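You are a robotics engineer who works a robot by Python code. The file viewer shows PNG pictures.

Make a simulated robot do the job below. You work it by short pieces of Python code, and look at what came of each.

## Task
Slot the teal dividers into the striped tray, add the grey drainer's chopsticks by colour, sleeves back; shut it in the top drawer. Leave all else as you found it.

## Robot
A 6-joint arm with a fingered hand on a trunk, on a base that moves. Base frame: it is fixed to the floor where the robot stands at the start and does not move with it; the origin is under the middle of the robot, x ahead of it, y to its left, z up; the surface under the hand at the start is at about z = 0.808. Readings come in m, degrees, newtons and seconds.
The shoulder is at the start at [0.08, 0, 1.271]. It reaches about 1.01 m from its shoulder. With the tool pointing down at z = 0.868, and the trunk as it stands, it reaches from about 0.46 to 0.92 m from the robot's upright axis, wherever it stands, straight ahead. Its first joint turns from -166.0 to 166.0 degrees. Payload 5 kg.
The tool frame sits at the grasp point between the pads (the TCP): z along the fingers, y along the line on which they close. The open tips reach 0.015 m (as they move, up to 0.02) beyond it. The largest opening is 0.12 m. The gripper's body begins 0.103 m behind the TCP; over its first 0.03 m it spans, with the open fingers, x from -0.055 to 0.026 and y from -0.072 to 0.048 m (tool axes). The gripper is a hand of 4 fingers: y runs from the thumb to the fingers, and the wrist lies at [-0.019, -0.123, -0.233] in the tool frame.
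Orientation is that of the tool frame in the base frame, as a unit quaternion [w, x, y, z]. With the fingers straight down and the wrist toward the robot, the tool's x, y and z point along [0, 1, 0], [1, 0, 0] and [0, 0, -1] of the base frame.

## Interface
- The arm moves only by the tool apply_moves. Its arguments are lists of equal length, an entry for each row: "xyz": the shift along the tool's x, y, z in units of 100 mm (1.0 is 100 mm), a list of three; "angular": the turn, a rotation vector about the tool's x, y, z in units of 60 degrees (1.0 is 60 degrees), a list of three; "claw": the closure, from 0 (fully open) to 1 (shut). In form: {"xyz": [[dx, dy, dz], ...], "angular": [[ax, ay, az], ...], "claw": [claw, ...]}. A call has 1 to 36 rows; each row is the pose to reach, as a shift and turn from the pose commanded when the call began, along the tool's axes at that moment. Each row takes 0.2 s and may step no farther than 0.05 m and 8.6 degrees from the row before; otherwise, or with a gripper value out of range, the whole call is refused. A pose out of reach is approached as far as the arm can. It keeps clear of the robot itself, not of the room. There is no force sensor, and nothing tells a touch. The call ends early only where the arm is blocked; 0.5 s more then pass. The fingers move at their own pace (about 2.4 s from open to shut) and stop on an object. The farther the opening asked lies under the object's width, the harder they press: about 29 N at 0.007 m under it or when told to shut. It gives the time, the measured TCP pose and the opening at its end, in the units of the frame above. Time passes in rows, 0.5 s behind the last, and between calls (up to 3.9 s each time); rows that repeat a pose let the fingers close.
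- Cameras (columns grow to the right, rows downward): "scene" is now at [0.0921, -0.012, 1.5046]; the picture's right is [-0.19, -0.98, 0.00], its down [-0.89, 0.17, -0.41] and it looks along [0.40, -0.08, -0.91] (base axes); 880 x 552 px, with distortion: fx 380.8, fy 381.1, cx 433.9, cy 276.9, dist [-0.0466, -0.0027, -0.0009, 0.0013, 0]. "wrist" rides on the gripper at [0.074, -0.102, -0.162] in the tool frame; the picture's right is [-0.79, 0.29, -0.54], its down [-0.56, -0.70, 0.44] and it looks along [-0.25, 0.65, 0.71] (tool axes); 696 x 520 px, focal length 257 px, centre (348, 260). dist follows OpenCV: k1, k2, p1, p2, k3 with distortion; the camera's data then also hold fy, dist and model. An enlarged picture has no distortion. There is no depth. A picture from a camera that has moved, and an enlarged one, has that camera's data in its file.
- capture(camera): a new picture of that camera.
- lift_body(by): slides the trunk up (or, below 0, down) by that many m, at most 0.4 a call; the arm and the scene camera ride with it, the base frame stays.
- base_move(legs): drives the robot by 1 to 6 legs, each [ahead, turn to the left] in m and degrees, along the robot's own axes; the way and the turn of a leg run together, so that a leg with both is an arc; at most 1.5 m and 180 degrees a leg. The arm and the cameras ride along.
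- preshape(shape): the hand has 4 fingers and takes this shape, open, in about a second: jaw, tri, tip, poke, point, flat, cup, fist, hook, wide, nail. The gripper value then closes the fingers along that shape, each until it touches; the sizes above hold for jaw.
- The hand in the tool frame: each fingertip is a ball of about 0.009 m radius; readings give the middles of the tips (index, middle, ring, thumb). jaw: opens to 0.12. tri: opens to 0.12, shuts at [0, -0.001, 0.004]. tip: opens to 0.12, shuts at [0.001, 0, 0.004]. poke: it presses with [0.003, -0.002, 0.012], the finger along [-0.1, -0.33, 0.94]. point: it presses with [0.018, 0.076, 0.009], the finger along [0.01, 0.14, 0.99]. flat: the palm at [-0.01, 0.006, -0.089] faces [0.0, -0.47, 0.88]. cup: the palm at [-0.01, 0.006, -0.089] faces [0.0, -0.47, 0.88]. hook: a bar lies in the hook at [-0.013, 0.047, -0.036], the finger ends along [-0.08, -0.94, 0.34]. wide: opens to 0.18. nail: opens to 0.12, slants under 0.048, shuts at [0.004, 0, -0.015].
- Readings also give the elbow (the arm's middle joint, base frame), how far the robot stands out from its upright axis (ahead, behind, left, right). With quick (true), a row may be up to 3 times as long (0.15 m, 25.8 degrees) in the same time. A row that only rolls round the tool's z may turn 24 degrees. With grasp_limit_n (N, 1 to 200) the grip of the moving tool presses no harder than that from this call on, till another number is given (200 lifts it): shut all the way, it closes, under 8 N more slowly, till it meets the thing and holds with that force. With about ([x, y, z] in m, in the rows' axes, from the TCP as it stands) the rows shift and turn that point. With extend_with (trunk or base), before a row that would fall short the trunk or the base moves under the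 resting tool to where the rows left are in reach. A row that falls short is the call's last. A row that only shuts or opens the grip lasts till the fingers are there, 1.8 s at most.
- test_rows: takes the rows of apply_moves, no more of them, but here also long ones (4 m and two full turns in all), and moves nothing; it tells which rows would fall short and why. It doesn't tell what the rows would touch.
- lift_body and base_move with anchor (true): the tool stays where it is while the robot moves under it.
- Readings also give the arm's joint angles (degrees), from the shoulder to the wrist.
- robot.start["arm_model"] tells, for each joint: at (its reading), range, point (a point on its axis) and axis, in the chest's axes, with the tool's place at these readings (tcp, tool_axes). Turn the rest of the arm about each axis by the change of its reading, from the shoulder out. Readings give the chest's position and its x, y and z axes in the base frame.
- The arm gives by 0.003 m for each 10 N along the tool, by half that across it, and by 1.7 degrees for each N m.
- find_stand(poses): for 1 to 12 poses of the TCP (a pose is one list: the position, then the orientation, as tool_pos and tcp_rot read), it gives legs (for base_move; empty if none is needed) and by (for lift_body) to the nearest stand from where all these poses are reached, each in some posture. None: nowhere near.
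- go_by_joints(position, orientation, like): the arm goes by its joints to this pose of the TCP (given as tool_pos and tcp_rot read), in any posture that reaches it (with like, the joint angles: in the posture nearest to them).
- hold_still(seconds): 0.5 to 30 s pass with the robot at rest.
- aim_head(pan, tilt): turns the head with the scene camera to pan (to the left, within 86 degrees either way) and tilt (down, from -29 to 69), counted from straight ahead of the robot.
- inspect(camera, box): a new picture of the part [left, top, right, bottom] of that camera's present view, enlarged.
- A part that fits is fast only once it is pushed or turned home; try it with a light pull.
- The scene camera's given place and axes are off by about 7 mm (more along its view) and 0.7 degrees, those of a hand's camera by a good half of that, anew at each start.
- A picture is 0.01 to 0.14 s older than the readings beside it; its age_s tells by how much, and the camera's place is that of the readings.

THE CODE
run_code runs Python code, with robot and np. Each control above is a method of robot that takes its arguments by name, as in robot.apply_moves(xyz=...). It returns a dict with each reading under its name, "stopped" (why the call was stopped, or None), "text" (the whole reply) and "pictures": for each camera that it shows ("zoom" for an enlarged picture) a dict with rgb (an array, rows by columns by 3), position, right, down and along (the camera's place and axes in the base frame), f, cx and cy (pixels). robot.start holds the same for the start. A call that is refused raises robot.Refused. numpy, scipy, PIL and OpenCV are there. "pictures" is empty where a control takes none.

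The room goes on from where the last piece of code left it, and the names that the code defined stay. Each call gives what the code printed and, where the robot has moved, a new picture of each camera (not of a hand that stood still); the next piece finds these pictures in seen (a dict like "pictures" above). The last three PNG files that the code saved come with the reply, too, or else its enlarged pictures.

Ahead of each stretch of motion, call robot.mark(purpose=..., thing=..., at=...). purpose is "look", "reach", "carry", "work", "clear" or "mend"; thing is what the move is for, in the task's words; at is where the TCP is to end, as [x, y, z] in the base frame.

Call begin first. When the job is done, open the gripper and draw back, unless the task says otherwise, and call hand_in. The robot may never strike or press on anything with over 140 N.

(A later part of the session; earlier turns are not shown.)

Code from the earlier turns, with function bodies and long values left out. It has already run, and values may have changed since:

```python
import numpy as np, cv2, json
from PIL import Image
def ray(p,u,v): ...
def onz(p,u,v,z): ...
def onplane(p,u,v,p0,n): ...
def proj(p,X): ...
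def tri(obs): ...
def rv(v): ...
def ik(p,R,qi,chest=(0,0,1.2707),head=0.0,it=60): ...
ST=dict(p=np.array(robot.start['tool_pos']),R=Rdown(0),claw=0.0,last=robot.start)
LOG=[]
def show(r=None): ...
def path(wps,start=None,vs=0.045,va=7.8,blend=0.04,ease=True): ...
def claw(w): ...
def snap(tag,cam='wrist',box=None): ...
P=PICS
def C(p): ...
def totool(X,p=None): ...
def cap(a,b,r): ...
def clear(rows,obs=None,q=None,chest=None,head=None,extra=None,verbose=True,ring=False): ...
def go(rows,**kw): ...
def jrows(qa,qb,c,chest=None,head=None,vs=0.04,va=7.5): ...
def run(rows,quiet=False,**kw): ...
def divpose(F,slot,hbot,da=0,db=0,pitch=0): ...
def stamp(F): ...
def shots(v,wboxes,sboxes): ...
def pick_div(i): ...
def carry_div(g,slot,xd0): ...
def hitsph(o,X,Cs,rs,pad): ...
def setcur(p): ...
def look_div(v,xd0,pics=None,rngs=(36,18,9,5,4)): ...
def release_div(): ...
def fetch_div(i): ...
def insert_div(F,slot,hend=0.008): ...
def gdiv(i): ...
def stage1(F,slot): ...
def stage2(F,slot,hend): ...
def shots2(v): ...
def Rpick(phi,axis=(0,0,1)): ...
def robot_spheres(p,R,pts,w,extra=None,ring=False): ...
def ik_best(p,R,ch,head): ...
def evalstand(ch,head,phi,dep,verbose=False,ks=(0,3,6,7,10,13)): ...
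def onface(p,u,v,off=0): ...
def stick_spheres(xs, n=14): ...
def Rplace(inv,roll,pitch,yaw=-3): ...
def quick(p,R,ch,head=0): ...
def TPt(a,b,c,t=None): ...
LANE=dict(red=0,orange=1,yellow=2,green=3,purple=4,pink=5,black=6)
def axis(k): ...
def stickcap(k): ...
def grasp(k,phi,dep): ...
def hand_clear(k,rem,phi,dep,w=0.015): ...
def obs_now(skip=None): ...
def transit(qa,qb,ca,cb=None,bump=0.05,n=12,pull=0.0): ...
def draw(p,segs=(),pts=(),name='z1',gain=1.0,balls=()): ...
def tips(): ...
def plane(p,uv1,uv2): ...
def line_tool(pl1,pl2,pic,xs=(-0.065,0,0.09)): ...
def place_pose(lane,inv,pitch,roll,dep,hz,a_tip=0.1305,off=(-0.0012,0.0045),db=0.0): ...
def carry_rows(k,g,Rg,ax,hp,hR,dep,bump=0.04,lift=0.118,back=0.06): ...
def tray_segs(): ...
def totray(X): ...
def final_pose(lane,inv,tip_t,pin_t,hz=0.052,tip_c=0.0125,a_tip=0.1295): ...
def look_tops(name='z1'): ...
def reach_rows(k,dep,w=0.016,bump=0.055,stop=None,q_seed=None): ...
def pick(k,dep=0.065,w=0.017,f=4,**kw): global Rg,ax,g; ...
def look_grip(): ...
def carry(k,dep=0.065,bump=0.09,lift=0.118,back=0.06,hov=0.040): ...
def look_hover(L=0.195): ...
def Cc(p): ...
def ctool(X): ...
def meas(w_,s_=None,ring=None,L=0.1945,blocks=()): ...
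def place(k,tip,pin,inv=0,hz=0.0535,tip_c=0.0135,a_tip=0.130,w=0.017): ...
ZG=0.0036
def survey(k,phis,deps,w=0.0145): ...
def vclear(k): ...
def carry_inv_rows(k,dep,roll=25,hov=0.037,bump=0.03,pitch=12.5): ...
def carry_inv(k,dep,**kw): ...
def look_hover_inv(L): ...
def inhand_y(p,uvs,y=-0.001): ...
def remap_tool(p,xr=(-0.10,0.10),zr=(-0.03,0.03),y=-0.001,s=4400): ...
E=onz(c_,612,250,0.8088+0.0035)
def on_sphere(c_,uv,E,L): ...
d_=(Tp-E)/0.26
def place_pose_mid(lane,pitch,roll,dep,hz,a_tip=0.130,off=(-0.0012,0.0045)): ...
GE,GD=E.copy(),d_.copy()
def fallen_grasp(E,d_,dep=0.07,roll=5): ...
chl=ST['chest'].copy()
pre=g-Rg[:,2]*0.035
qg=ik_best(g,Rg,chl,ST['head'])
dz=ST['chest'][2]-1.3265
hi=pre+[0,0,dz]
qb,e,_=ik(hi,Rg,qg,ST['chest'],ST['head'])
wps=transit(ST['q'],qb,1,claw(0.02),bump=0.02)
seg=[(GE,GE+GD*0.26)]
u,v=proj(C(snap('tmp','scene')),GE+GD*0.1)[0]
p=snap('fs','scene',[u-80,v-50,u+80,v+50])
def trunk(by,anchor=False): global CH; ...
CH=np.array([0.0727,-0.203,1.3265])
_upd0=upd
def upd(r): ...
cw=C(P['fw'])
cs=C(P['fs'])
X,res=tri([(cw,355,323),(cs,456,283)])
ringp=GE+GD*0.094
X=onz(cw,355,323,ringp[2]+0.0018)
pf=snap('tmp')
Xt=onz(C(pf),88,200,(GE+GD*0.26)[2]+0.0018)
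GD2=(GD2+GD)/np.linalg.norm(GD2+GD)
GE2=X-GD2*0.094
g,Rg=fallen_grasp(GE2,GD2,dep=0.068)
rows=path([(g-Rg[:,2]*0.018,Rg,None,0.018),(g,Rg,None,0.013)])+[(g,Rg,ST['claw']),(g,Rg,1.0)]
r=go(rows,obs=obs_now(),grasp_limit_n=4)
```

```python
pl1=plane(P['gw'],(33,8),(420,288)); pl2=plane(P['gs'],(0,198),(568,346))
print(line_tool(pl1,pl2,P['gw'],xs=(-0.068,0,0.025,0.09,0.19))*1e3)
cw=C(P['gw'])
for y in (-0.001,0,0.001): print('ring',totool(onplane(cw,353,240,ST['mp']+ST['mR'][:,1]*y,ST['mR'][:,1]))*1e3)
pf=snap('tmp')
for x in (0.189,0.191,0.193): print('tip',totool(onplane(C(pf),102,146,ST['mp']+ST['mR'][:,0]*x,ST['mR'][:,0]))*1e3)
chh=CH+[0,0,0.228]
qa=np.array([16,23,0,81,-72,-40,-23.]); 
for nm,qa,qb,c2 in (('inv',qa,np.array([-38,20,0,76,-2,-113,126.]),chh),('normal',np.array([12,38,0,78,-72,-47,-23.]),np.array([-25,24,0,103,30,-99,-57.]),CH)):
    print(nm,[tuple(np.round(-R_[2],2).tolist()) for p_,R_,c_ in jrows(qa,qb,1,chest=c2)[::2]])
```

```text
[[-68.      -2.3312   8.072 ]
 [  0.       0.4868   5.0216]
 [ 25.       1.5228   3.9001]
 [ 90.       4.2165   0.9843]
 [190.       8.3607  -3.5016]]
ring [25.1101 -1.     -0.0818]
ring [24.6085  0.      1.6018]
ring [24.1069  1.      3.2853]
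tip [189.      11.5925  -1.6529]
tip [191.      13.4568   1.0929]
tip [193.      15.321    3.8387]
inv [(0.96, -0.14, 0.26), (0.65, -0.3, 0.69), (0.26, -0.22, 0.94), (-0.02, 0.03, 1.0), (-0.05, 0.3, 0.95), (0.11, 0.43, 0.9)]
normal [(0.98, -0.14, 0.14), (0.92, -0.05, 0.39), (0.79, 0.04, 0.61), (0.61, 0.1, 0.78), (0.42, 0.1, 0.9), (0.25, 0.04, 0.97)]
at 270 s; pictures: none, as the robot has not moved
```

```python
lane=LANE['green']; dep=0.069
hp,hR=place_pose(lane,0,10.5,0,dep,0.053+0.042); hR=rv([0,0,np.radians(2)])@hR
p1=g+np.array([0,0.002,0.055])
qa,e,_=ik(p1,Rg,ST['q'],ST['chest'],ST['head']); qb,e2,_=ik(hp+[0,0,0.02],hR,[-25,36,0,82,32,-97,-52],ST['chest'],ST['head'])
def level(wps,lo=-0.1,hi=0.06):
    """roll each pose about the stick so that gravity has little share along the closing line"""
    out=[]
    for w in wps:
        R_=w[1]; gy=-R_[2,1]; gz=-R_[2,2]; tgt=np.clip(gy,lo,hi)
        if tgt!=gy and gz>0.25:
            m=np.hypot(gy,gz); th=np.arcsin(np.clip(tgt/m,-1,1))-np.arctan2(gy,gz); R_=R_@rv([th,0,0])
        out.append((w[0],R_)+tuple(w[2:]))
    return out
tr=transit(qa,qb,1,1,bump=0.03); print([round(-w[1][2,1],2) for w in tr]); tr=level(tr); print([round(-w[1][2,1],2) for w in tr])
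rows=path([(g+[0,0,0.015],Rg,1,0.012),(p1,Rg,1,0.025)]+tr+[(hp,hR,1,0.02)],va=7.0,vs=0.042)
ex=stick_spheres(-dep); ex[:,1]=-0.0014+ex[:,0]*0.078
e,b,qs=clear(rows[3:],obs=obs_now(),extra=ex)
print(np.round([p_+R_@[0.19,0.013,0.002] for p_,R_,c_ in rows],3)[::2])
```

```text
[np.float64(-0.09), np.float64(-0.09), np.float64(-0.1), np.float64(-0.09), np.float64(-0.09), np.float64(-0.09), np.float64(-0.08), np.float64(-0.07), np.float64(-0.05), np.float64(-0.04), np.float64(-0.02), np.float64(-0.0)]
[np.float64(-0.09), np.float64(-0.09), np.float64(-0.1), np.float64(-0.09), np.float64(-0.09), np.float64(-0.09), np.float64(-0.08), np.float64(-0.07), np.float64(-0.05), np.float64(-0.04), np.float64(-0.02), np.float64(-0.0)]
n 18 ikerr 0.0 limit margin 11.8 qend [ -23.   23.    0.  105.   32. -102.  -60.] maxstep 3.5 {'tray': (0.0162, 17, 49), 'basket': (0.0335, 2, 7)}
[[ 0.881 -0.28   0.899]
 [ 0.88  -0.278  0.929]
 [ 0.862 -0.225  0.953]
 [ 0.82  -0.139  0.956]
 [ 0.766 -0.064  0.956]
 [ 0.703 -0.003  0.951]
 [ 0.636  0.042  0.942]
 [ 0.57   0.072  0.928]
 [ 0.507  0.087  0.91 ]
 [ 0.457  0.091  0.889]
 [ 0.45   0.091  0.872]]
at 270 s; pictures: none, as the robot has not moved
```

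```python
robot.mark(purpose='carry',thing='green chopstick to the green lane of the tray',at=[float(x) for x in hp-[0,0,0.042]])
r=run(rows); print(r['fingertips']); look_hover(0.191)
```

```text
t 274.9 pos [0.6363, 0.0773, 0.9079] dpos mm [-0.1  0.9 -0.4] drot [-0.04  0.17 -0.18] w 0.0 q [-23.0, 22.7, 0.0, 104.1, 31.5, -101.4, -59.6] chest [0.0715, -0.2042, 1.3281] stop None
[[0.0104, 0.0052, 0.0055], [-0.0107, 0.0053, 0.0049], [-0.0331, -0.007, -0.0742], [-0.0002, -0.0072, 0.0033]]
pred [[352. 239.]] [[405. 438.]] [[273. 254.]]
at 275 s; pictures: scene, wrist, z1.png, z2.png, z3.png
```

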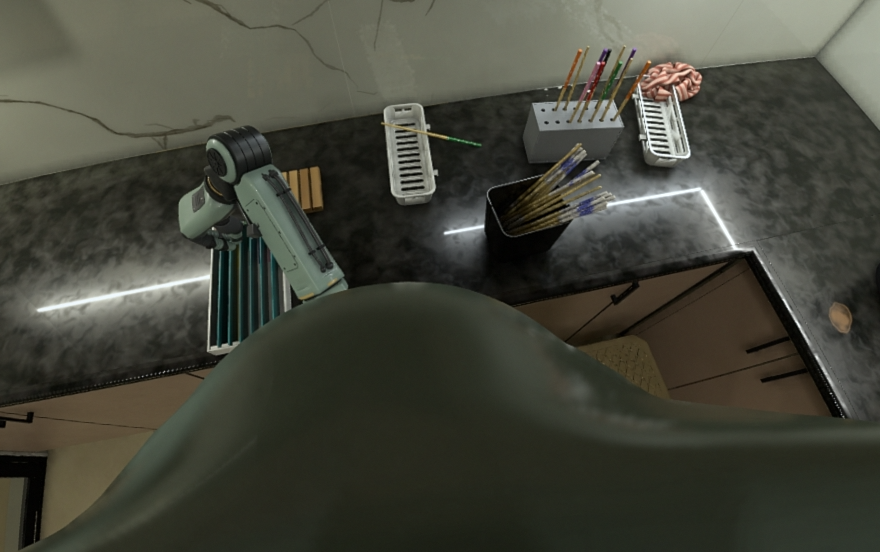

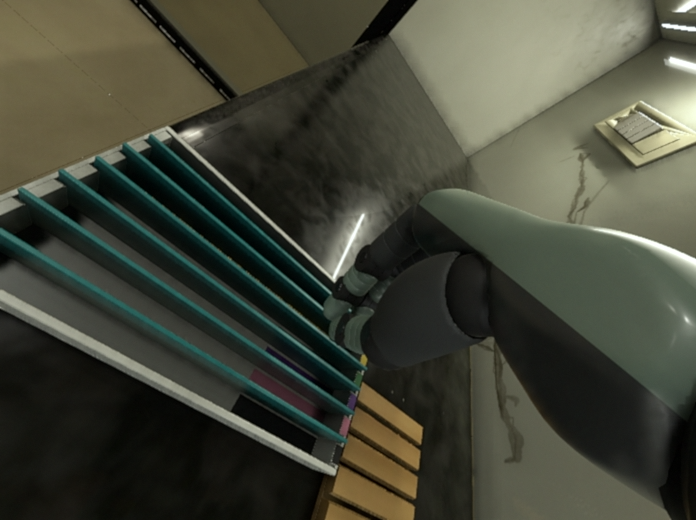

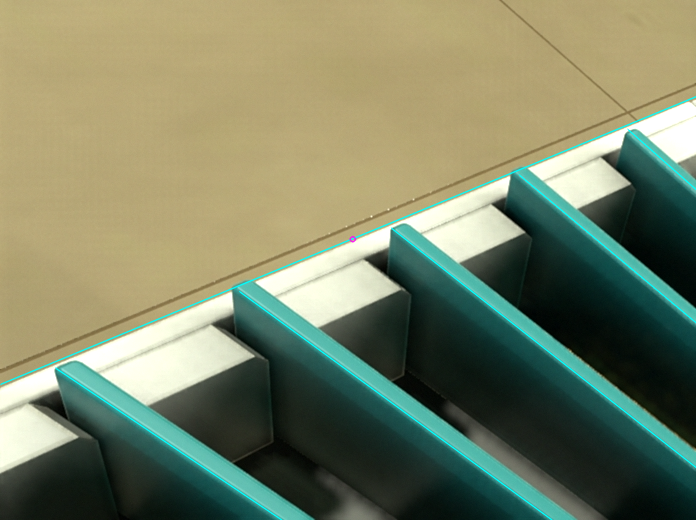

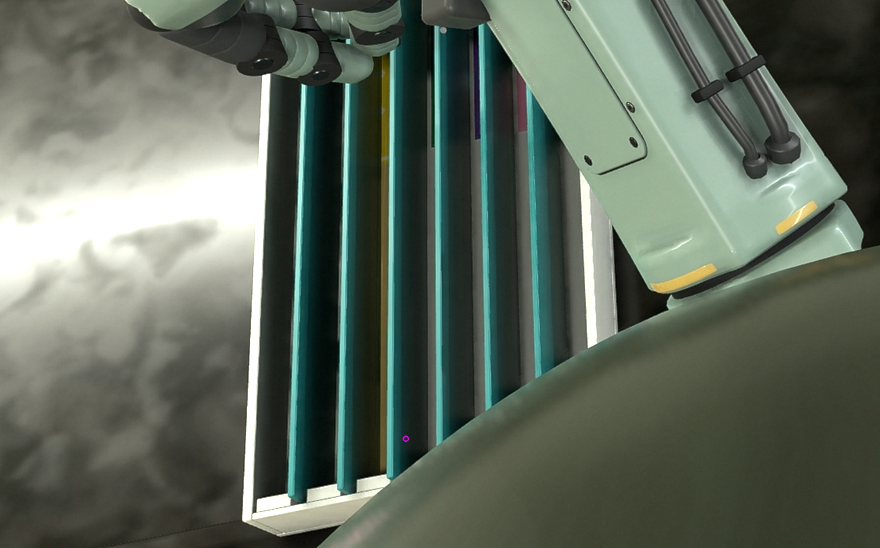

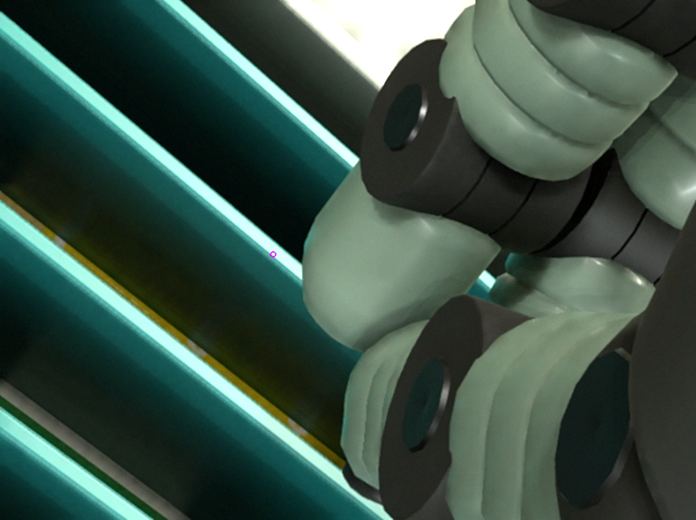

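```python
print(sorted(set(r_[2] for r_ in rows)))
c0_=C(P['gs']); print(P['gs']['f'],P['gs']['cx'],P['gs']['cy'])
u,v=proj(C(snap('tmp','scene')),P['gs']['tp'])[0]
p=snap('f3','scene',[u-45,v-42,u+55,v+38]); 
Image.fromarray(np.clip(np.vstack([P['gs']['rgb'][150:420],p['rgb'][150:420]])*1.5,0,255).astype(np.uint8)).save('z1.png')
im=Image.fromarray(np.clip(P['gw']['rgb'][150:420,280:620]*1.8,0,255).astype(np.uint8)).resize((1020,810),Image.LANCZOS); im.save('z2.png')
p=snap('f4','scene',[372,105,492,180]); draw(p,[],[],'z3',1.4)
```

```text
[1.0]
2558.1 249.9 1213.7
at 275 s; pictures: z1.png, z2.png, z3.png
```

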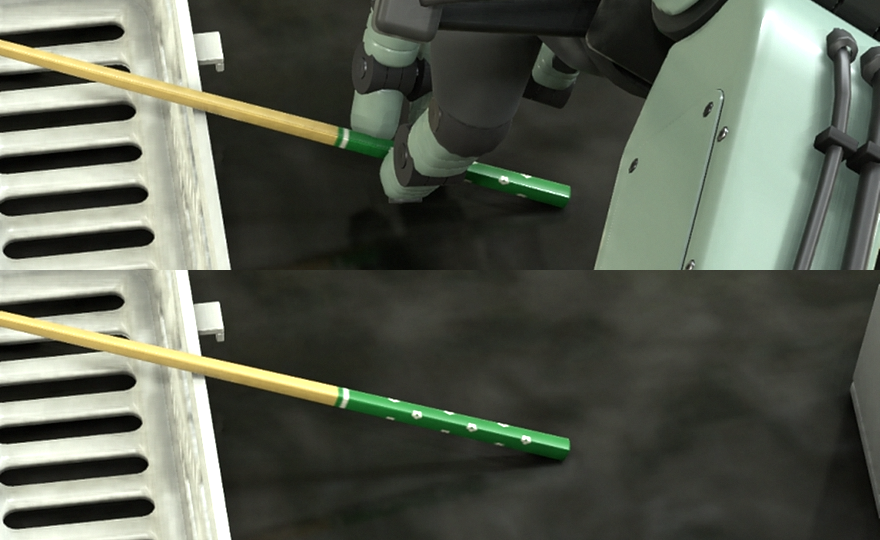

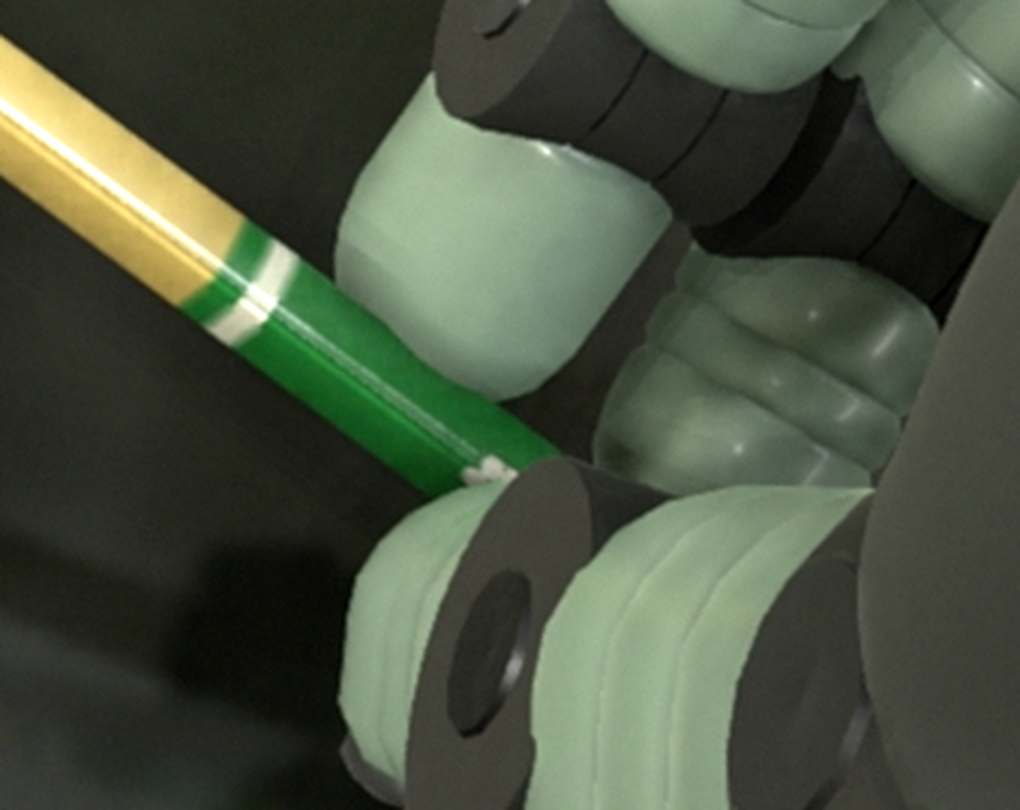

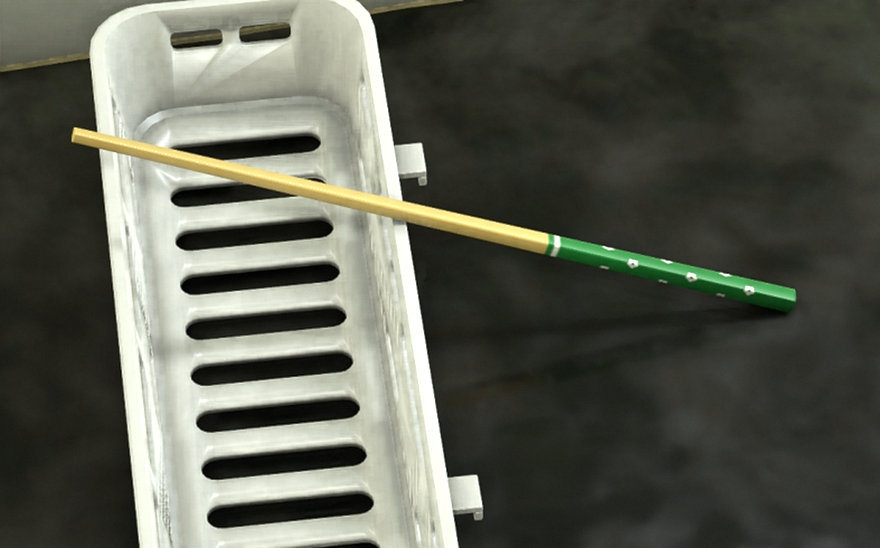

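```python
for L_ in LOG:
    f=L_.get('fingertips')
    if f and L_['shape']=='tri' and L_['time']>28: print(L_['time'],L_['gripper_width'],'cd',round(((f[0][1]+f[1][1])/2-f[3][1])*1e3,1),'ring',f[2])
print(LOG[-2]['text'])
```

```text
32.7 0.0224 cd 41.2 ring [-0.0325, -0.008, -0.0651]
34.1 0.0114 cd 30.6 ring [-0.0325, -0.008, -0.0651]
35.4 0.0 cd 17.9 ring [-0.0333, -0.0079, -0.0708]
37.5 0.0 cd 17.9 ring [-0.0324, -0.0048, -0.0785]
39.0 0.0 cd 17.9 ring [-0.0324, -0.0048, -0.0785]
47.9 0.0 cd 17.4 ring [-0.0324, -0.0048, -0.0785]
49.4 0.0 cd 17.4 ring [-0.0324, -0.0048, -0.0785]
50.9 0.0 cd 17.4 ring [-0.0324, -0.0048, -0.0785]
52.2 0.0 cd 18.6 ring [-0.0324, -0.0048, -0.0785]
53.5 0.0 cd 18.6 ring [-0.0324, -0.0048, -0.0785]
55.8 0.0074 cd 28.2 ring [-0.0326, -0.0071, -0.0706]
58.4 0.0037 cd 22.1 ring [-0.0331, -0.0079, -0.0648]
60.0 0.0016 cd 17.9 ring [-0.0326, -0.0074, -0.0674]
63.6 0.001 cd 17.7 ring [-0.0327, -0.0062, -0.0771]
65.9 0.001 cd 17.7 ring [-0.0327, -0.0062, -0.0771]
67.2 0.0032 cd 22.9 ring [-0.0332, -0.0083, -0.0703]
72.2 0.0 cd 18.2 ring [-0.0321, -0.0079, -0.071]
76.0 0.0003 cd 19.0 ring [-0.0332, -0.0053, -0.078]
78.7 0.0003 cd 16.9 ring [-0.0346, -0.0045, -0.0774]
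80.4 0.0003 cd 15.9 ring [-0.0346, -0.0045, -0.0774]
82.3 0.0052 cd 22.6 ring [-0.0333, -0.008, -0.0719]
87.6 0.0 cd 18.7 ring [-0.0329, -0.0078, -0.071]
91.7 0.0 cd 19.1 ring [-0.0328, -0.0063, -0.0777]
94.1 0.0 cd 17.5 ring [-0.0329, -0.0057, -0.0774]
95.8 0.0 cd 17.5 ring [-0.0329, -0.0057, -0.0774]
97.7 0.0039 cd 23.7 ring [-0.0325, -0.0081, -0.0713]
103.1 0.0002 cd 17.8 ring [-0.0325, -0.0081, -0.0713]
107.3 0.0002 cd 12.2 ring [-0.0322, -0.0051, -0.0781]
112.5 0.0002 cd 17.1 ring [-0.0326, -0.0077, -0.0709]
117.0 0.0002 cd 16.9 ring [-0.0337, -0.0051, -0.0779]
118.5 0.0002 cd 16.9 ring [-0.0337, -0.0051, -0.0779]
120.0 0.0002 cd 17.0 ring [-0.0337, -0.0051, -0.0779]
121.9 0.0042 cd 24.6 ring [-0.033, -0.0091, -0.0703]
127.6 0.0087 cd 28.7 ring [-0.033, -0.0088, -0.0651]
130.0 0.041 cd 62.8 ring [-0.033, -0.0088, -0.0651]
131.5 0.0145 cd 36.9 ring [-0.0335, -0.0095, -0.0666]
134.0 0.0123 cd 34.8 ring [-0.0333, -0.0045, -0.0754]
137.0 0.0221 cd 41.4 ring [-0.0331, -0.0085, -0.0653]
145.0 0.0221 cd 41.4 ring [-0.0331, -0.0085, -0.0653]
147.5 0.0002 cd 17.9 ring [-0.0333, -0.0076, -0.0713]
149.7 0.0002 cd 17.6 ring [-0.0332, -0.0051, -0.0779]
158.5 0.0002 cd 18.5 ring [-0.0332, -0.0051, -0.0779]
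159.6 0.0002 cd 18.5 ring [-0.0332, -0.0051, -0.0779]
161.3 0.0002 cd 17.9 ring [-0.0332, -0.0051, -0.0779]
163.1 0.0029 cd 23.6 ring [-0.0324, -0.0076, -0.0664]
164.5 0.048 cd 68.6 ring [-0.0327, -0.0086, -0.0657]
210.2 0.0157 cd 34.5 ring [-0.0329, -0.008, -0.0654]
212.5 0.0034 cd 21.2 ring [-0.0318, -0.0075, -0.0678]
218.5 0.0012 cd 21.6 ring [-0.0336, -0.0065, -0.074]
221.5 0.0172 cd 38.0 ring [-0.0327, -0.0086, -0.0659]
227.7 0.0014 cd 21.6 ring [-0.0326, -0.0079, -0.0684]
233.6 0.0021 cd 21.1 ring [-0.033, -0.0069, -0.0738]
236.5 0.0184 cd 37.4 ring [-0.0331, -0.0086, -0.0661]
243.2 0.003 cd 19.8 ring [-0.0329, -0.0085, -0.0709]
246.4 0.003 cd 19.8 ring [-0.0325, -0.0066, -0.0731]
252.2 0.0001 cd 13.0 ring [-0.033, -0.007, -0.074]
264.5 0.0217 cd 39.4 ring [-0.0333, -0.008, -0.065]
267.7 0.0217 cd 39.4 ring [-0.0333, -0.008, -0.065]
270.4 0.0038 cd 21.6 ring [-0.0337, -0.0081, -0.0691]
274.9 0.0 cd 12.4 ring [-0.0331, -0.007, -0.0742]
time: 270.4
tool_pos: [0.8347, -0.4549, 0.837]
tcp_rot: [-0.068, 0.763, 0.626, 0.145]
gripper_width: 0.0038
shape: tri
fingertips: [[0.0112, 0.0096, 0.0045], [-0.0115, 0.0071, 0.0038], [-0.0337, -0.0081, -0.0691], [0.0, -0.0133, 0.0028]]
joint angles: [26.7, 35.8, 0.0, 64.5, 28.8, -65.5, -16.6]
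elbow: [0.3845, -0.3428, 1.0224]
joints allow a turn about the tool's z of: [100.0, -40.0]
trunk travel left (down, up): [-0.606, 0.234]
robot x, y, heading: [0.0743, -0.2013, -3.2]
stands out: [0.828, 0.296, 0.338, 0.338]
chest position: [0.0714, -0.2044, 1.3281]
chest axes: [[0.9983, -0.0585, -0.0001], [0.0585, 0.9983, 0.0001], [0.0001, -0.0001, 1.0]]
head pan, tilt: [-11.1, 65.7]
at 275 s; pictures: none, as the robot has not moved
```

```python
c_=C(P['f4'])
E=onz(c_,794,300,0.8088+0.0035); Tp=on_sphere(c_,(75,135),E,0.26)[0]; Rn=on_sphere(c_,(548,243),E,0.094)[0]; d_=(Tp-E)/0.26
print(E,Tp,Rn,np.degrees(np.arcsin(d_[2])),np.degrees(np.arcsin((Rn-E)[2]/0.094)))
# same picture reading for the first pose, to carry over its offset
c1_=C(P['fs']); E0=onz(c1_,640,318,0.8123); print('old end by low camera',E0,'old corrected',GE2,(GE2-E0)*1e3)
o,d=ray(c_,403,211); s_=np.linalg.lstsq(np.stack([d_,-d],1),o-E,rcond=None)[0]; print('rim crossing',E+d_*s_[0],s_)
```

```text
[ 0.8261 -0.5169  0.8123] [ 0.8775 -0.2767  0.8973] [ 0.8452 -0.4301  0.8428] 19.074887955849256 18.947998686698995
old end by low camera [ 0.8268 -0.5173  0.8123] old corrected [ 0.8234 -0.5181  0.814 ] [-3.4417 -0.7897  1.7322]
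rim crossing [ 0.8552 -0.3812  0.8603] [0.1469 0.9944]
at 275 s; pictures: none, as the robot has not moved
```

```python
from scipy.optimize import least_squares
# wrist full view at the earlier pre-grasp: rebuild from the enlarged picture's pose
pw=dict(snap('tmp')); ref=P['fw']
for k_ in ('position','right','down','along','tp','tR','cp','cR'): pw[k_]=ref[k_]
print(np.array(ref['along'])@ref['tR'], np.array(P['tmp']['along'])@P['tmp']['tR'])
cwf=C(pw); cwz=C(P['fw']); csz=C(P['fs'])
def dirv(yaw,sl): return np.array([np.cos(yaw)*np.cos(sl),np.sin(yaw)*np.cos(sl),np.sin(sl)])
def resid(x):
    E=x[:3]; d=dirv(x[3],x[4]); sb=x[5:8]
    r=[(proj(cwf,E+d*0.26)[0]-(88,200))/1.0,(proj(cwz,E+d*0.094)[0]-(355,323))/2.0]
    for s,uv in ((0,(640,318)),(0.094,(456,283)),(0.26,(98,216))): r.append((proj(csz,E+d*s-sb)[0]-uv)/1.5)
    r.append(sb/0.0015); r.append([(E[2]-0.8133)/0.0015])
    return np.concatenate(r)
f_=least_squares(resid,np.r_[GE2,1.39,0.32,0,0,0]); print(f_.x.round(4),np.degrees(f_.x[3:5]),f_.fun.round(1))
cov=np.linalg.inv(f_.jac.T@f_.jac); print(np.sqrt(np.diag(cov)).round(4))
Eo,do,sbo=f_.x[:3],dirv(*f_.x[3:5]),f_.x[5:8]
gp=P['gs']; print('old stick in the grip pose',[(gp['tR'].T@(Eo+do*s-gp['tp'])*1e3).round(1) for s in (0.057,0.068,0.079)])
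o,d=ray(csz,350,263); s_=np.linalg.lstsq(np.stack([do,-d],1),o+sbo-Eo,rcond=None)[0]; print('rim',Eo+do*s_[0],s_)
```

```text
[-0.2504  0.6532  0.7146] [-0.2509  0.6532  0.7144]
[ 0.8239 -0.518   0.8133  1.3901  0.3116 -0.0011 -0.0011 -0.001 ] [79.6446 17.8523] [ 0.  -0.2 -0.2 -0.3  0.5  0.  -0.5  0.1  0.5  0.2 -0.8 -0.7 -0.6 -0. ]
[0.0012 0.0006 0.0012 0.0061 0.006  0.0011 0.0007 0.0011]
old stick in the grip pose [array([-11.2,   0.5,   3. ]), array([-0.2,  0.5,  3. ]), array([10.8,  0.4,  3. ])]
rim [ 0.8487 -0.3822  0.8577] [0.145  0.9922]
at 275 s; pictures: none, as the robot has not moved
```

```python
sl=np.radians(17.65); Tp=onz(c_,75,135,0.8123+0.26*np.sin(sl)); yaw=np.arctan2(*(Tp-E)[1::-1]); print(np.degrees(yaw),np.linalg.norm(Tp-E))
GD3=dirv(yaw,sl); GE3=E+np.array([-0.0029,-0.0007,0.001])
ZG=0.0036
g,Rg=fallen_grasp(GE3,GD3,dep=0.083); g=g+np.array([0,0,0.0007])   # the hand ends about 1 mm under its aim here
pre=g-Rg[:,2]*0.04
qb,e,_=ik(pre,Rg,[27,37,0,68,28,-70,-15],ST['chest'],ST['head'])
wps=transit(ST['q'],qb,1,claw(0.02),bump=0.035)+[(g-Rg[:,2]*0.016,Rg,claw(0.02),0.022),(g,Rg,claw(0.02),0.013)]
rows=path(wps,vs=0.045,va=7.6); ob=obs_now(); ob['green']=cap(GE3+GD3*0.13,GE3+GD3*0.26,0.003)
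e,b,qs=clear(rows,obs=ob); assert e<1e-3 and min(v[0] for v in b.values())>0.008
robot.mark(purpose='mend',thing='fallen green chopstick, to pick it up by its sleeve',at=[float(x) for x in g])
r=run(rows+[(g,Rg,claw(0.02)),(g,Rg,1.0)]+[(g,Rg,1.0)]*2,grasp_limit_n=8); print(r['fingertips'])
look_grip()
```

```text
76.39900921026133 0.25899574784711465
n 19 ikerr 0.0 limit margin 13.7 qend [ 25.  34.   0.  68.  25. -65. -11.] maxstep 4.0 {'counter': (0.0166, 18, 7), 'tray': (0.0443, 0, 0), 'basket': (0.0194, 13, 18), 'green': (0.0147, 12, 7)}
t 280.9 pos [0.8417, -0.4419, 0.8419] dpos mm [-0.3  0.1 -0.7] drot [-0.12 -0.22  0.03] w 0.0 q [24.6, 34.1, 0.0, 67.9, 25.3, -64.3, -10.9] chest [0.0714, -0.2044, 1.3281] stop None
[[0.0116, 0.0083, 0.0049], [-0.0107, 0.0102, 0.0045], [-0.033, -0.007, -0.0747], [0.0001, -0.0119, 0.0041]]
at 281 s; pictures: scene, wrist, z1.png, z2.png
```

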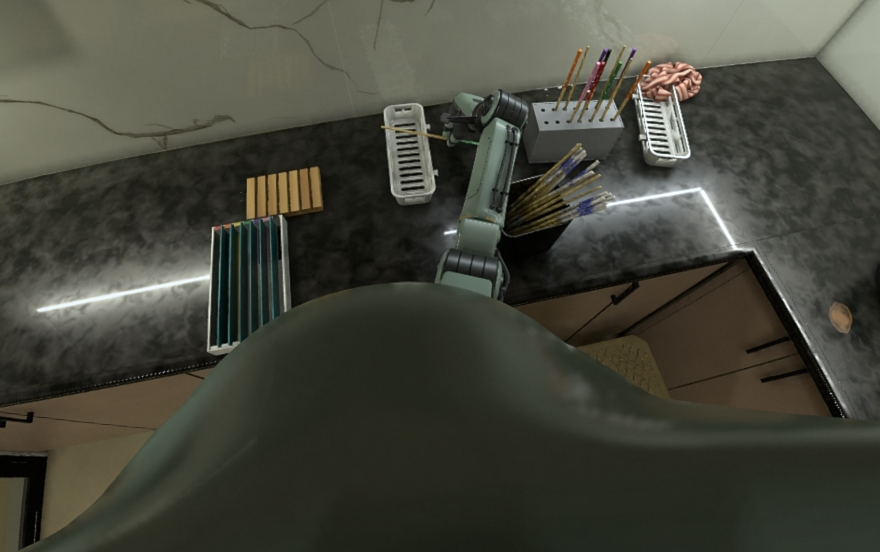

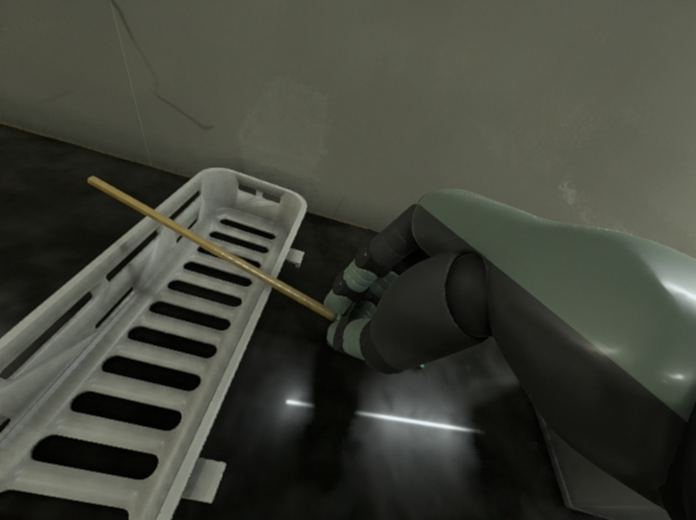

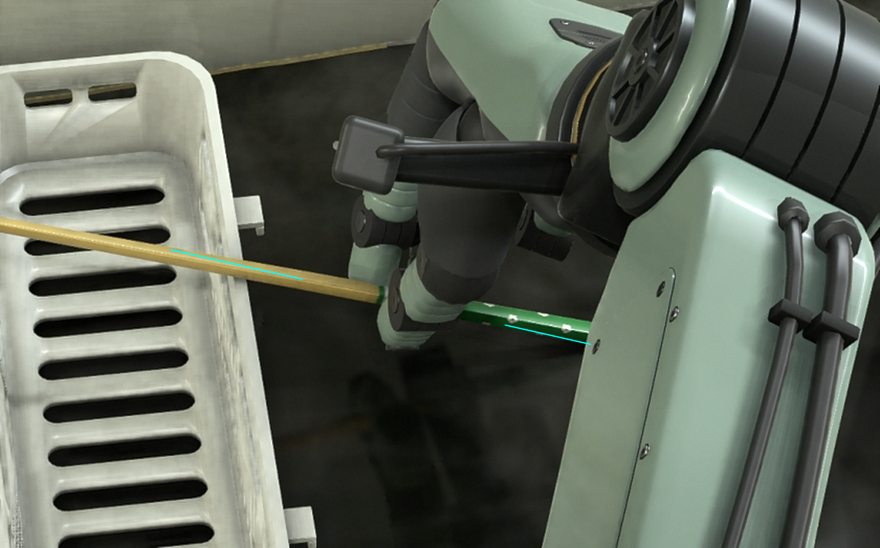

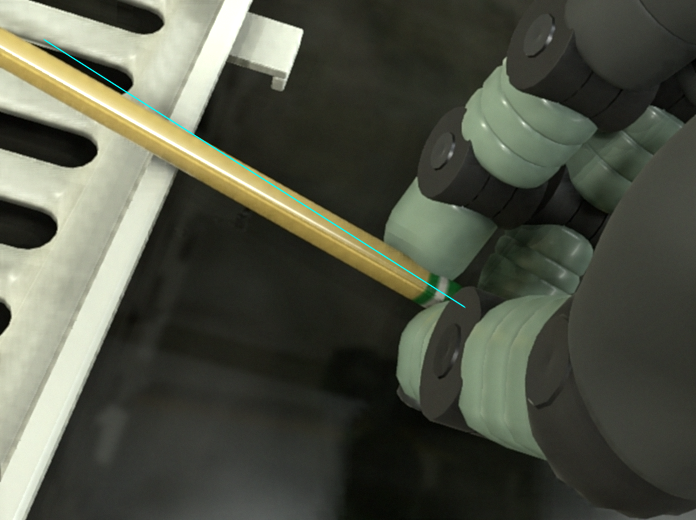

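```python
robot.mark(purpose='carry',thing='green chopstick to the green lane of the tray',at=[float(x) for x in TPt(0.04,0,0.058)])
rows=path([(g+[0,0,0.026],Rg,1,0.008)])
r=go(rows,obs=obs_now()); print(r['fingertips'])
A_=P['gw']['rgb'].copy()
look_grip(); Image.fromarray(np.clip((A_*0.5+P['gw']['rgb']*0.5)*1.5,0,255).astype(np.uint8)).save('z3.png')
```

```text
n 6 ikerr 0.0 limit margin 46.5 qend [ 25.  35.   0.  71.  25. -68.  -9.] maxstep 0.9 {'counter': (0.0176, 0, 7), 'basket': (0.0473, 0, 0)}
t 282.4 pos [0.8416, -0.442, 0.868] dpos mm [-0.4 -0.  -0.6] drot [-0.12 -0.22  0.03] w 0.0 q [24.6, 34.7, 0.0, 71.3, 24.5, -67.9, -9.0] chest [0.0713, -0.2044, 1.3281] stop None
[[0.0115, 0.0058, 0.0039], [-0.0118, 0.006, 0.0025], [-0.0329, -0.0057, -0.0781], [0.0001, -0.0051, 0.0018]]
at 282 s; pictures: scene, wrist, z1.png, z2.png, z3.png
```

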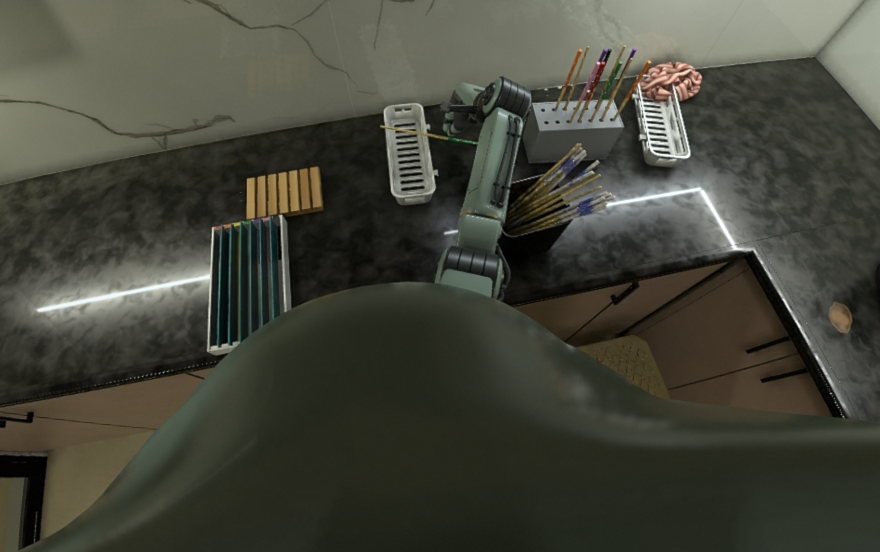

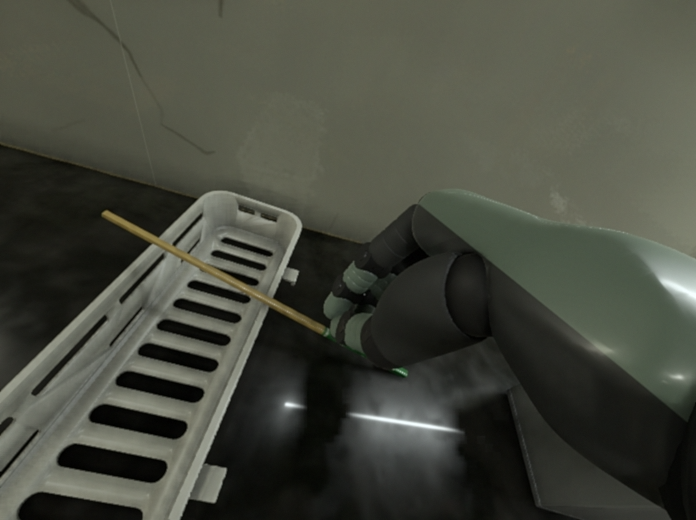

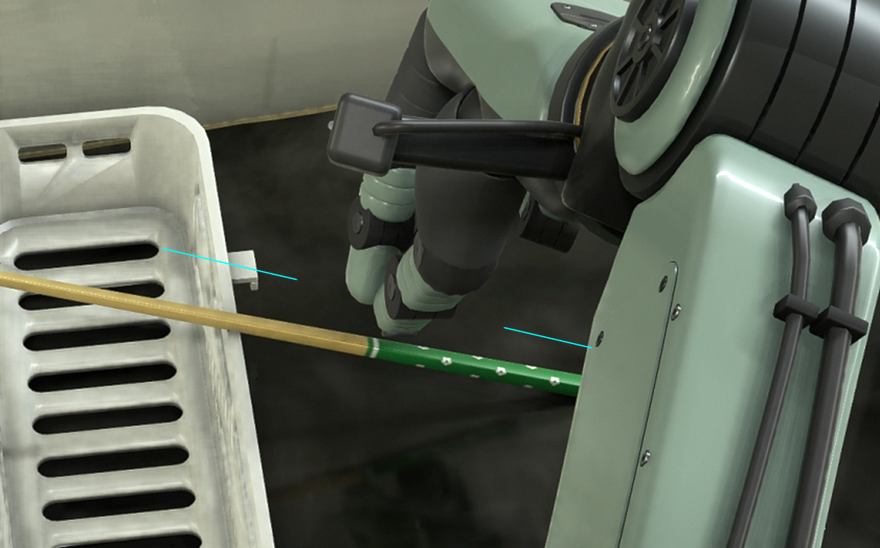

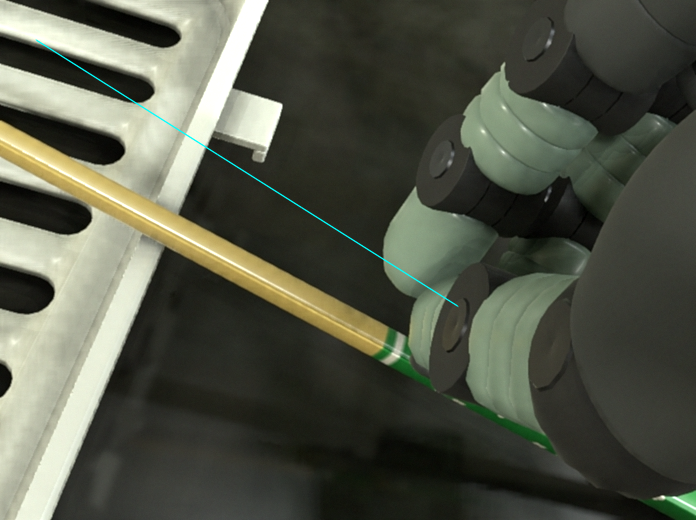

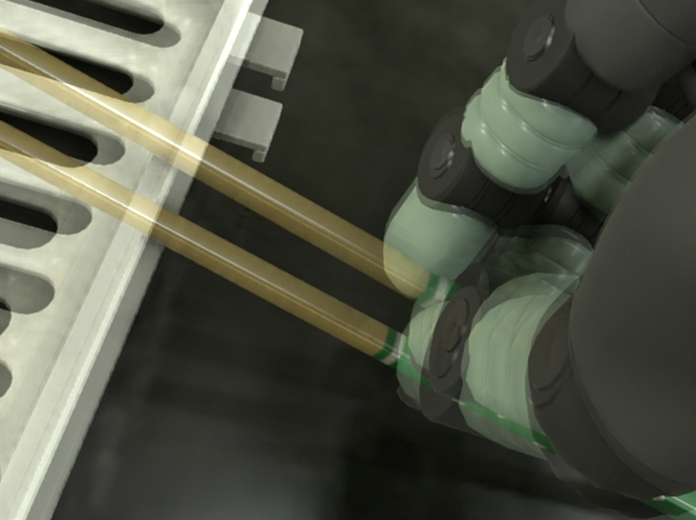

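```python
pf=snap('fw3'); cwf=C(pf); cwz=C(P['gw'])
pe=snap('fe3','wrist',[370,340,430,385]); draw(pe,[],[],'z1',2.0)
pt=snap('ft3','wrist',[80,190,140,235]); draw(pt,[],[],'z2',1.6)
def crop_tool(p,name=None,xr=(-0.01,0.05)):
    uv=proj(C(p),p['tp']+p['tR']@np.array([0.015,0,0.004]))[0]; s=p['f']/1640; h=int(190*s)
    im=Image.fromarray(np.clip(p['rgb']*1.7,0,255).astype(np.uint8)).crop((int(uv[0]-h),int(uv[1]-h),int(uv[0]+h),int(uv[1]+h))).resize((440,440),Image.LANCZOS); return np.array(im)
P['gw3']=dict(P['gw']); P['gw3']['rgb']=A_
Image.fromarray(np.hstack([crop_tool(P['g0w2']),crop_tool(P['h0wr']),crop_tool(P['gw3'])])).save('z3.png')
```

```text
at 282 s; pictures: z1.png, z2.png, z3.png
```

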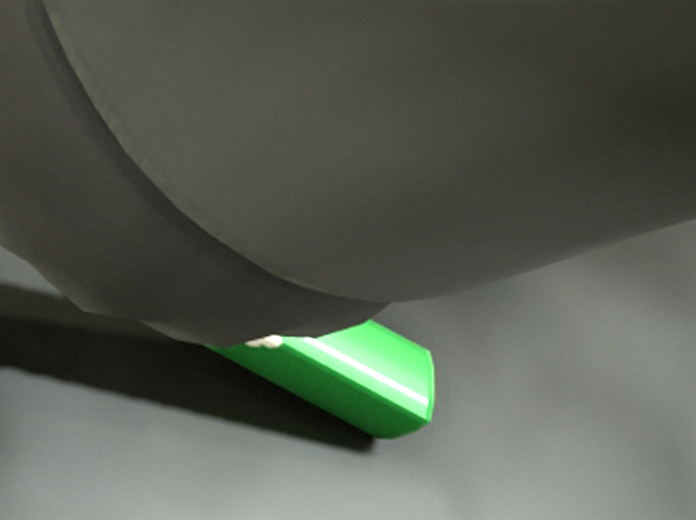

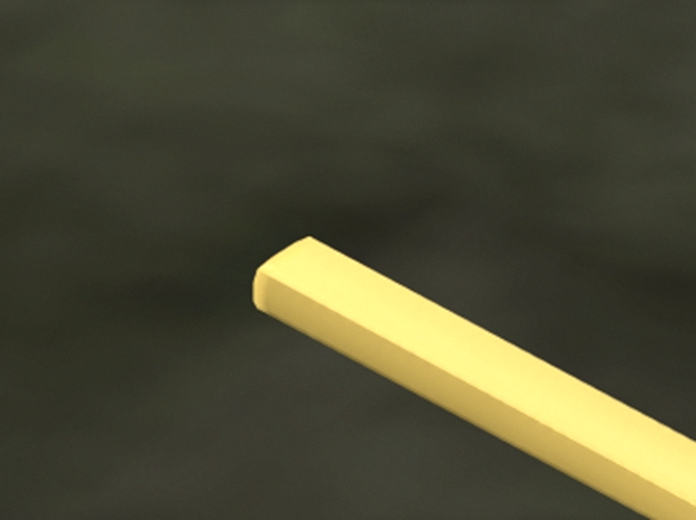

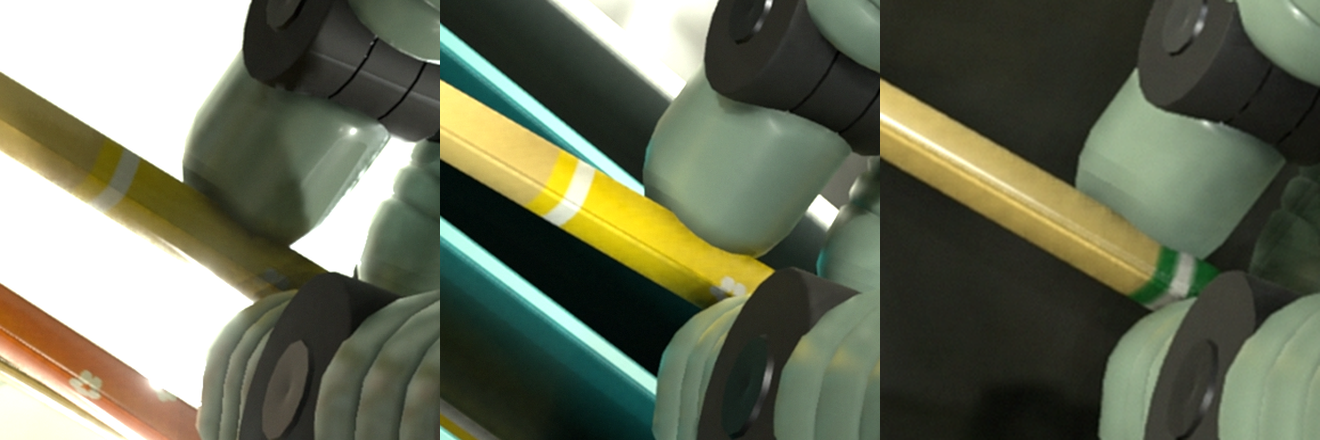

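```python
cwe,cwt=C(P['fe3']),C(P['ft3'])
def resid(x):
    E=x[:3]; d=dirv(x[3],x[4])
    r=[(proj(cwt,E+d*0.26)[0]-(280,274))/5.0,(proj(cwz,E+d*0.094)[0]-(382,343))/2.0,(proj(cwe,E)[0]-(408,393))/8.0]
    r.append([(E[2]-0.8133)/0.001,(x[4]-np.radians(17.8))/0.005])
    return np.concatenate(r)
f_=least_squares(resid,np.r_[GE3,1.33,0.31]); print(f_.x.round(4),np.degrees(f_.x[3:5]),f_.fun.round(1))
GE4,GD4=f_.x[:3],dirv(*f_.x[3:5])
print('stick in tool now',[(totool(GE4+GD4*s)*1e3).round(1) for s in (0.06,0.083,0.094)])
# in the commanded frame
GE4c=GE4+(ST['p']-ST['mp'])
ZG=0.0055
g,Rg=fallen_grasp(GE4c,GD4,dep=0.072,roll=0); print(g,ST['p'])
rows=path([(ST['p']*0.8+g*0.2,Rg,claw(0.018),0.004),(g,Rg,claw(0.018),0.010)])
robot.mark(purpose='mend',thing='fallen green chopstick, to pinch its sleeve anew',at=[float(x) for x in g])
r=go(rows+[(g,Rg,claw(0.018)),(g,Rg,1.0)],obs=obs_now(),grasp_limit_n=4); print(r['fingertips'])
Q1=snap('q1','wrist',[280,270,380,345])
r=robot.hold_still(seconds=2.5); upd(r); LOG.append({k:v for k,v in r.items() if k!='pictures'}); print(r['fingertips'])
Q2=snap('q2','wrist',[280,270,380,345])
Image.fromarray(np.hstack([crop_tool(P['h0wr']),crop_tool(Q1),crop_tool(Q2)])).save('z3.png')
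```

```text
[ 0.8282 -0.5188  0.8127  1.4026  0.3144] [80.3616 18.0143] [-0.   0.2 -0.7 -0.9  1.4  0.6 -0.6  0.7]
stick in tool now [array([-31. ,  -1.6,  28.7]), array([-8. , -3.1, 28.4]), array([ 2.9, -3.8, 28.3])]
[ 0.8405 -0.453   0.8408] [ 0.842  -0.442   0.8686]
n 8 ikerr 0.0 limit margin 43.6 qend [ 26.  40.   0.  59.  28. -69. -17.] maxstep 3.9 {'counter': (0.0132, 7, 7), 'basket': (0.0491, 0, 0)}
t 285.2 pos [0.8406, -0.4538, 0.84] dpos mm [ 0.1 -0.8 -0.8] drot [-0.2   0.1  -0.21] w 0.0008 q [26.1, 40.3, 0.0, 58.4, 27.7, -68.7, -16.8] chest [0.0713, -0.2044, 1.3281] stop None
[[0.0112, 0.0082, 0.0053], [-0.0112, 0.0088, 0.0042], [-0.0332, -0.0082, -0.0697], [-0.0002, -0.0127, 0.0038]]
[[0.0112, 0.0082, 0.0053], [-0.0112, 0.0088, 0.0042], [-0.033, -0.0065, -0.0739], [-0.0001, -0.013, 0.0031]]
at 288 s; pictures: scene, wrist, z3.png
```

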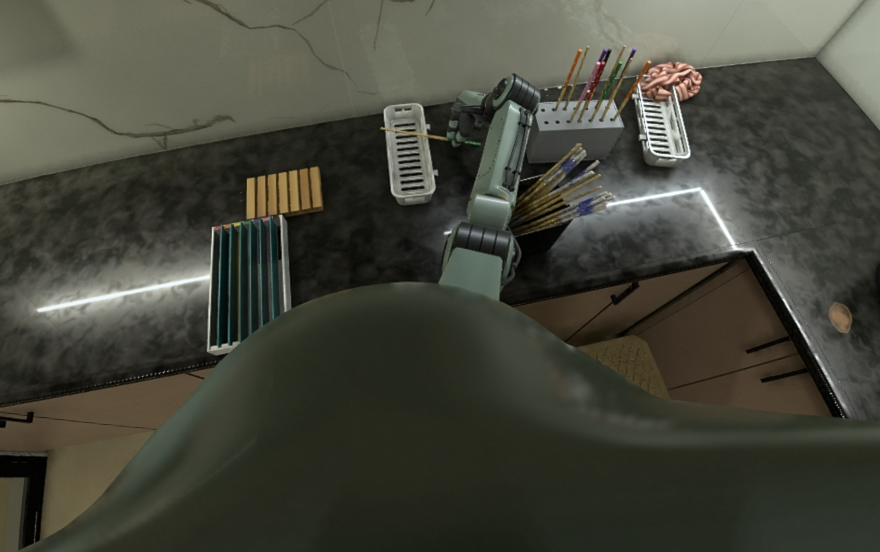

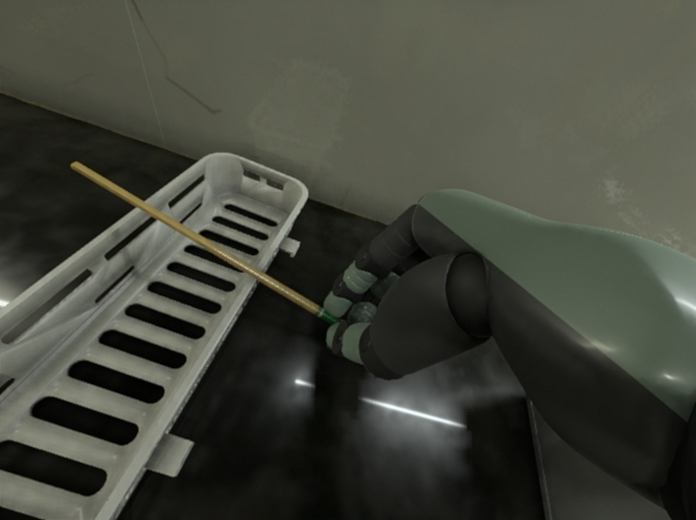

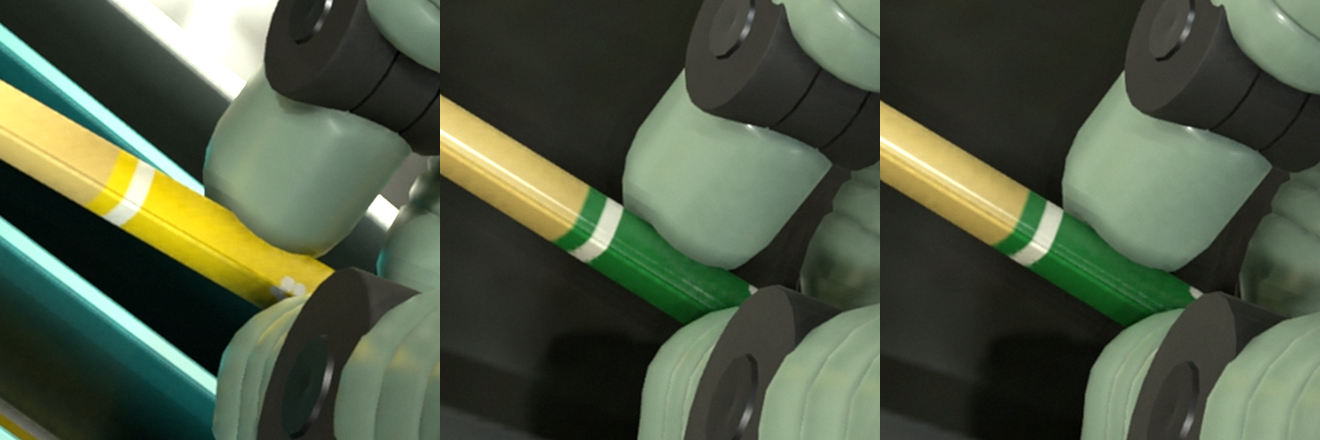

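```python
F0=snap('q2f')
robot.mark(purpose='mend',thing='green chopstick, trial lift',at=[float(x) for x in g+[0,0,0.005]])
r=run([(g+[0,0,0.0015],Rg,1),(g+[0,0,0.0035],Rg,1),(g+[0,0,0.005],Rg,1)]); print(r['fingertips'])
Q3=snap('q3','wrist',[280,270,380,345]); F1=snap('q3f')
Image.fromarray(np.hstack([crop_tool(Q2),crop_tool(Q3)])).save('z1.png')
Image.fromarray(np.clip((F0['rgb']*0.5+F1['rgb']*0.5)*1.6,0,255).astype(np.uint8)[120:400,40:440]).resize((1000,700),Image.LANCZOS).save('z2.png')
```

```text
t 288.5 pos [0.8407, -0.4532, 0.8454] dpos mm [ 0.2 -0.2 -0.4] drot [-0.22 -0.06 -0.23] w 0.0026 q [26.1, 40.3, 0.0, 59.1, 27.5, -69.3, -16.4] chest [0.0714, -0.2044, 1.3281] stop None
[[0.0123, 0.0068, 0.0052], [-0.0112, 0.0088, 0.0042], [-0.033, -0.0065, -0.0739], [-0.0001, -0.013, 0.0031]]
at 289 s; pictures: scene, wrist, z1.png, z2.png
```

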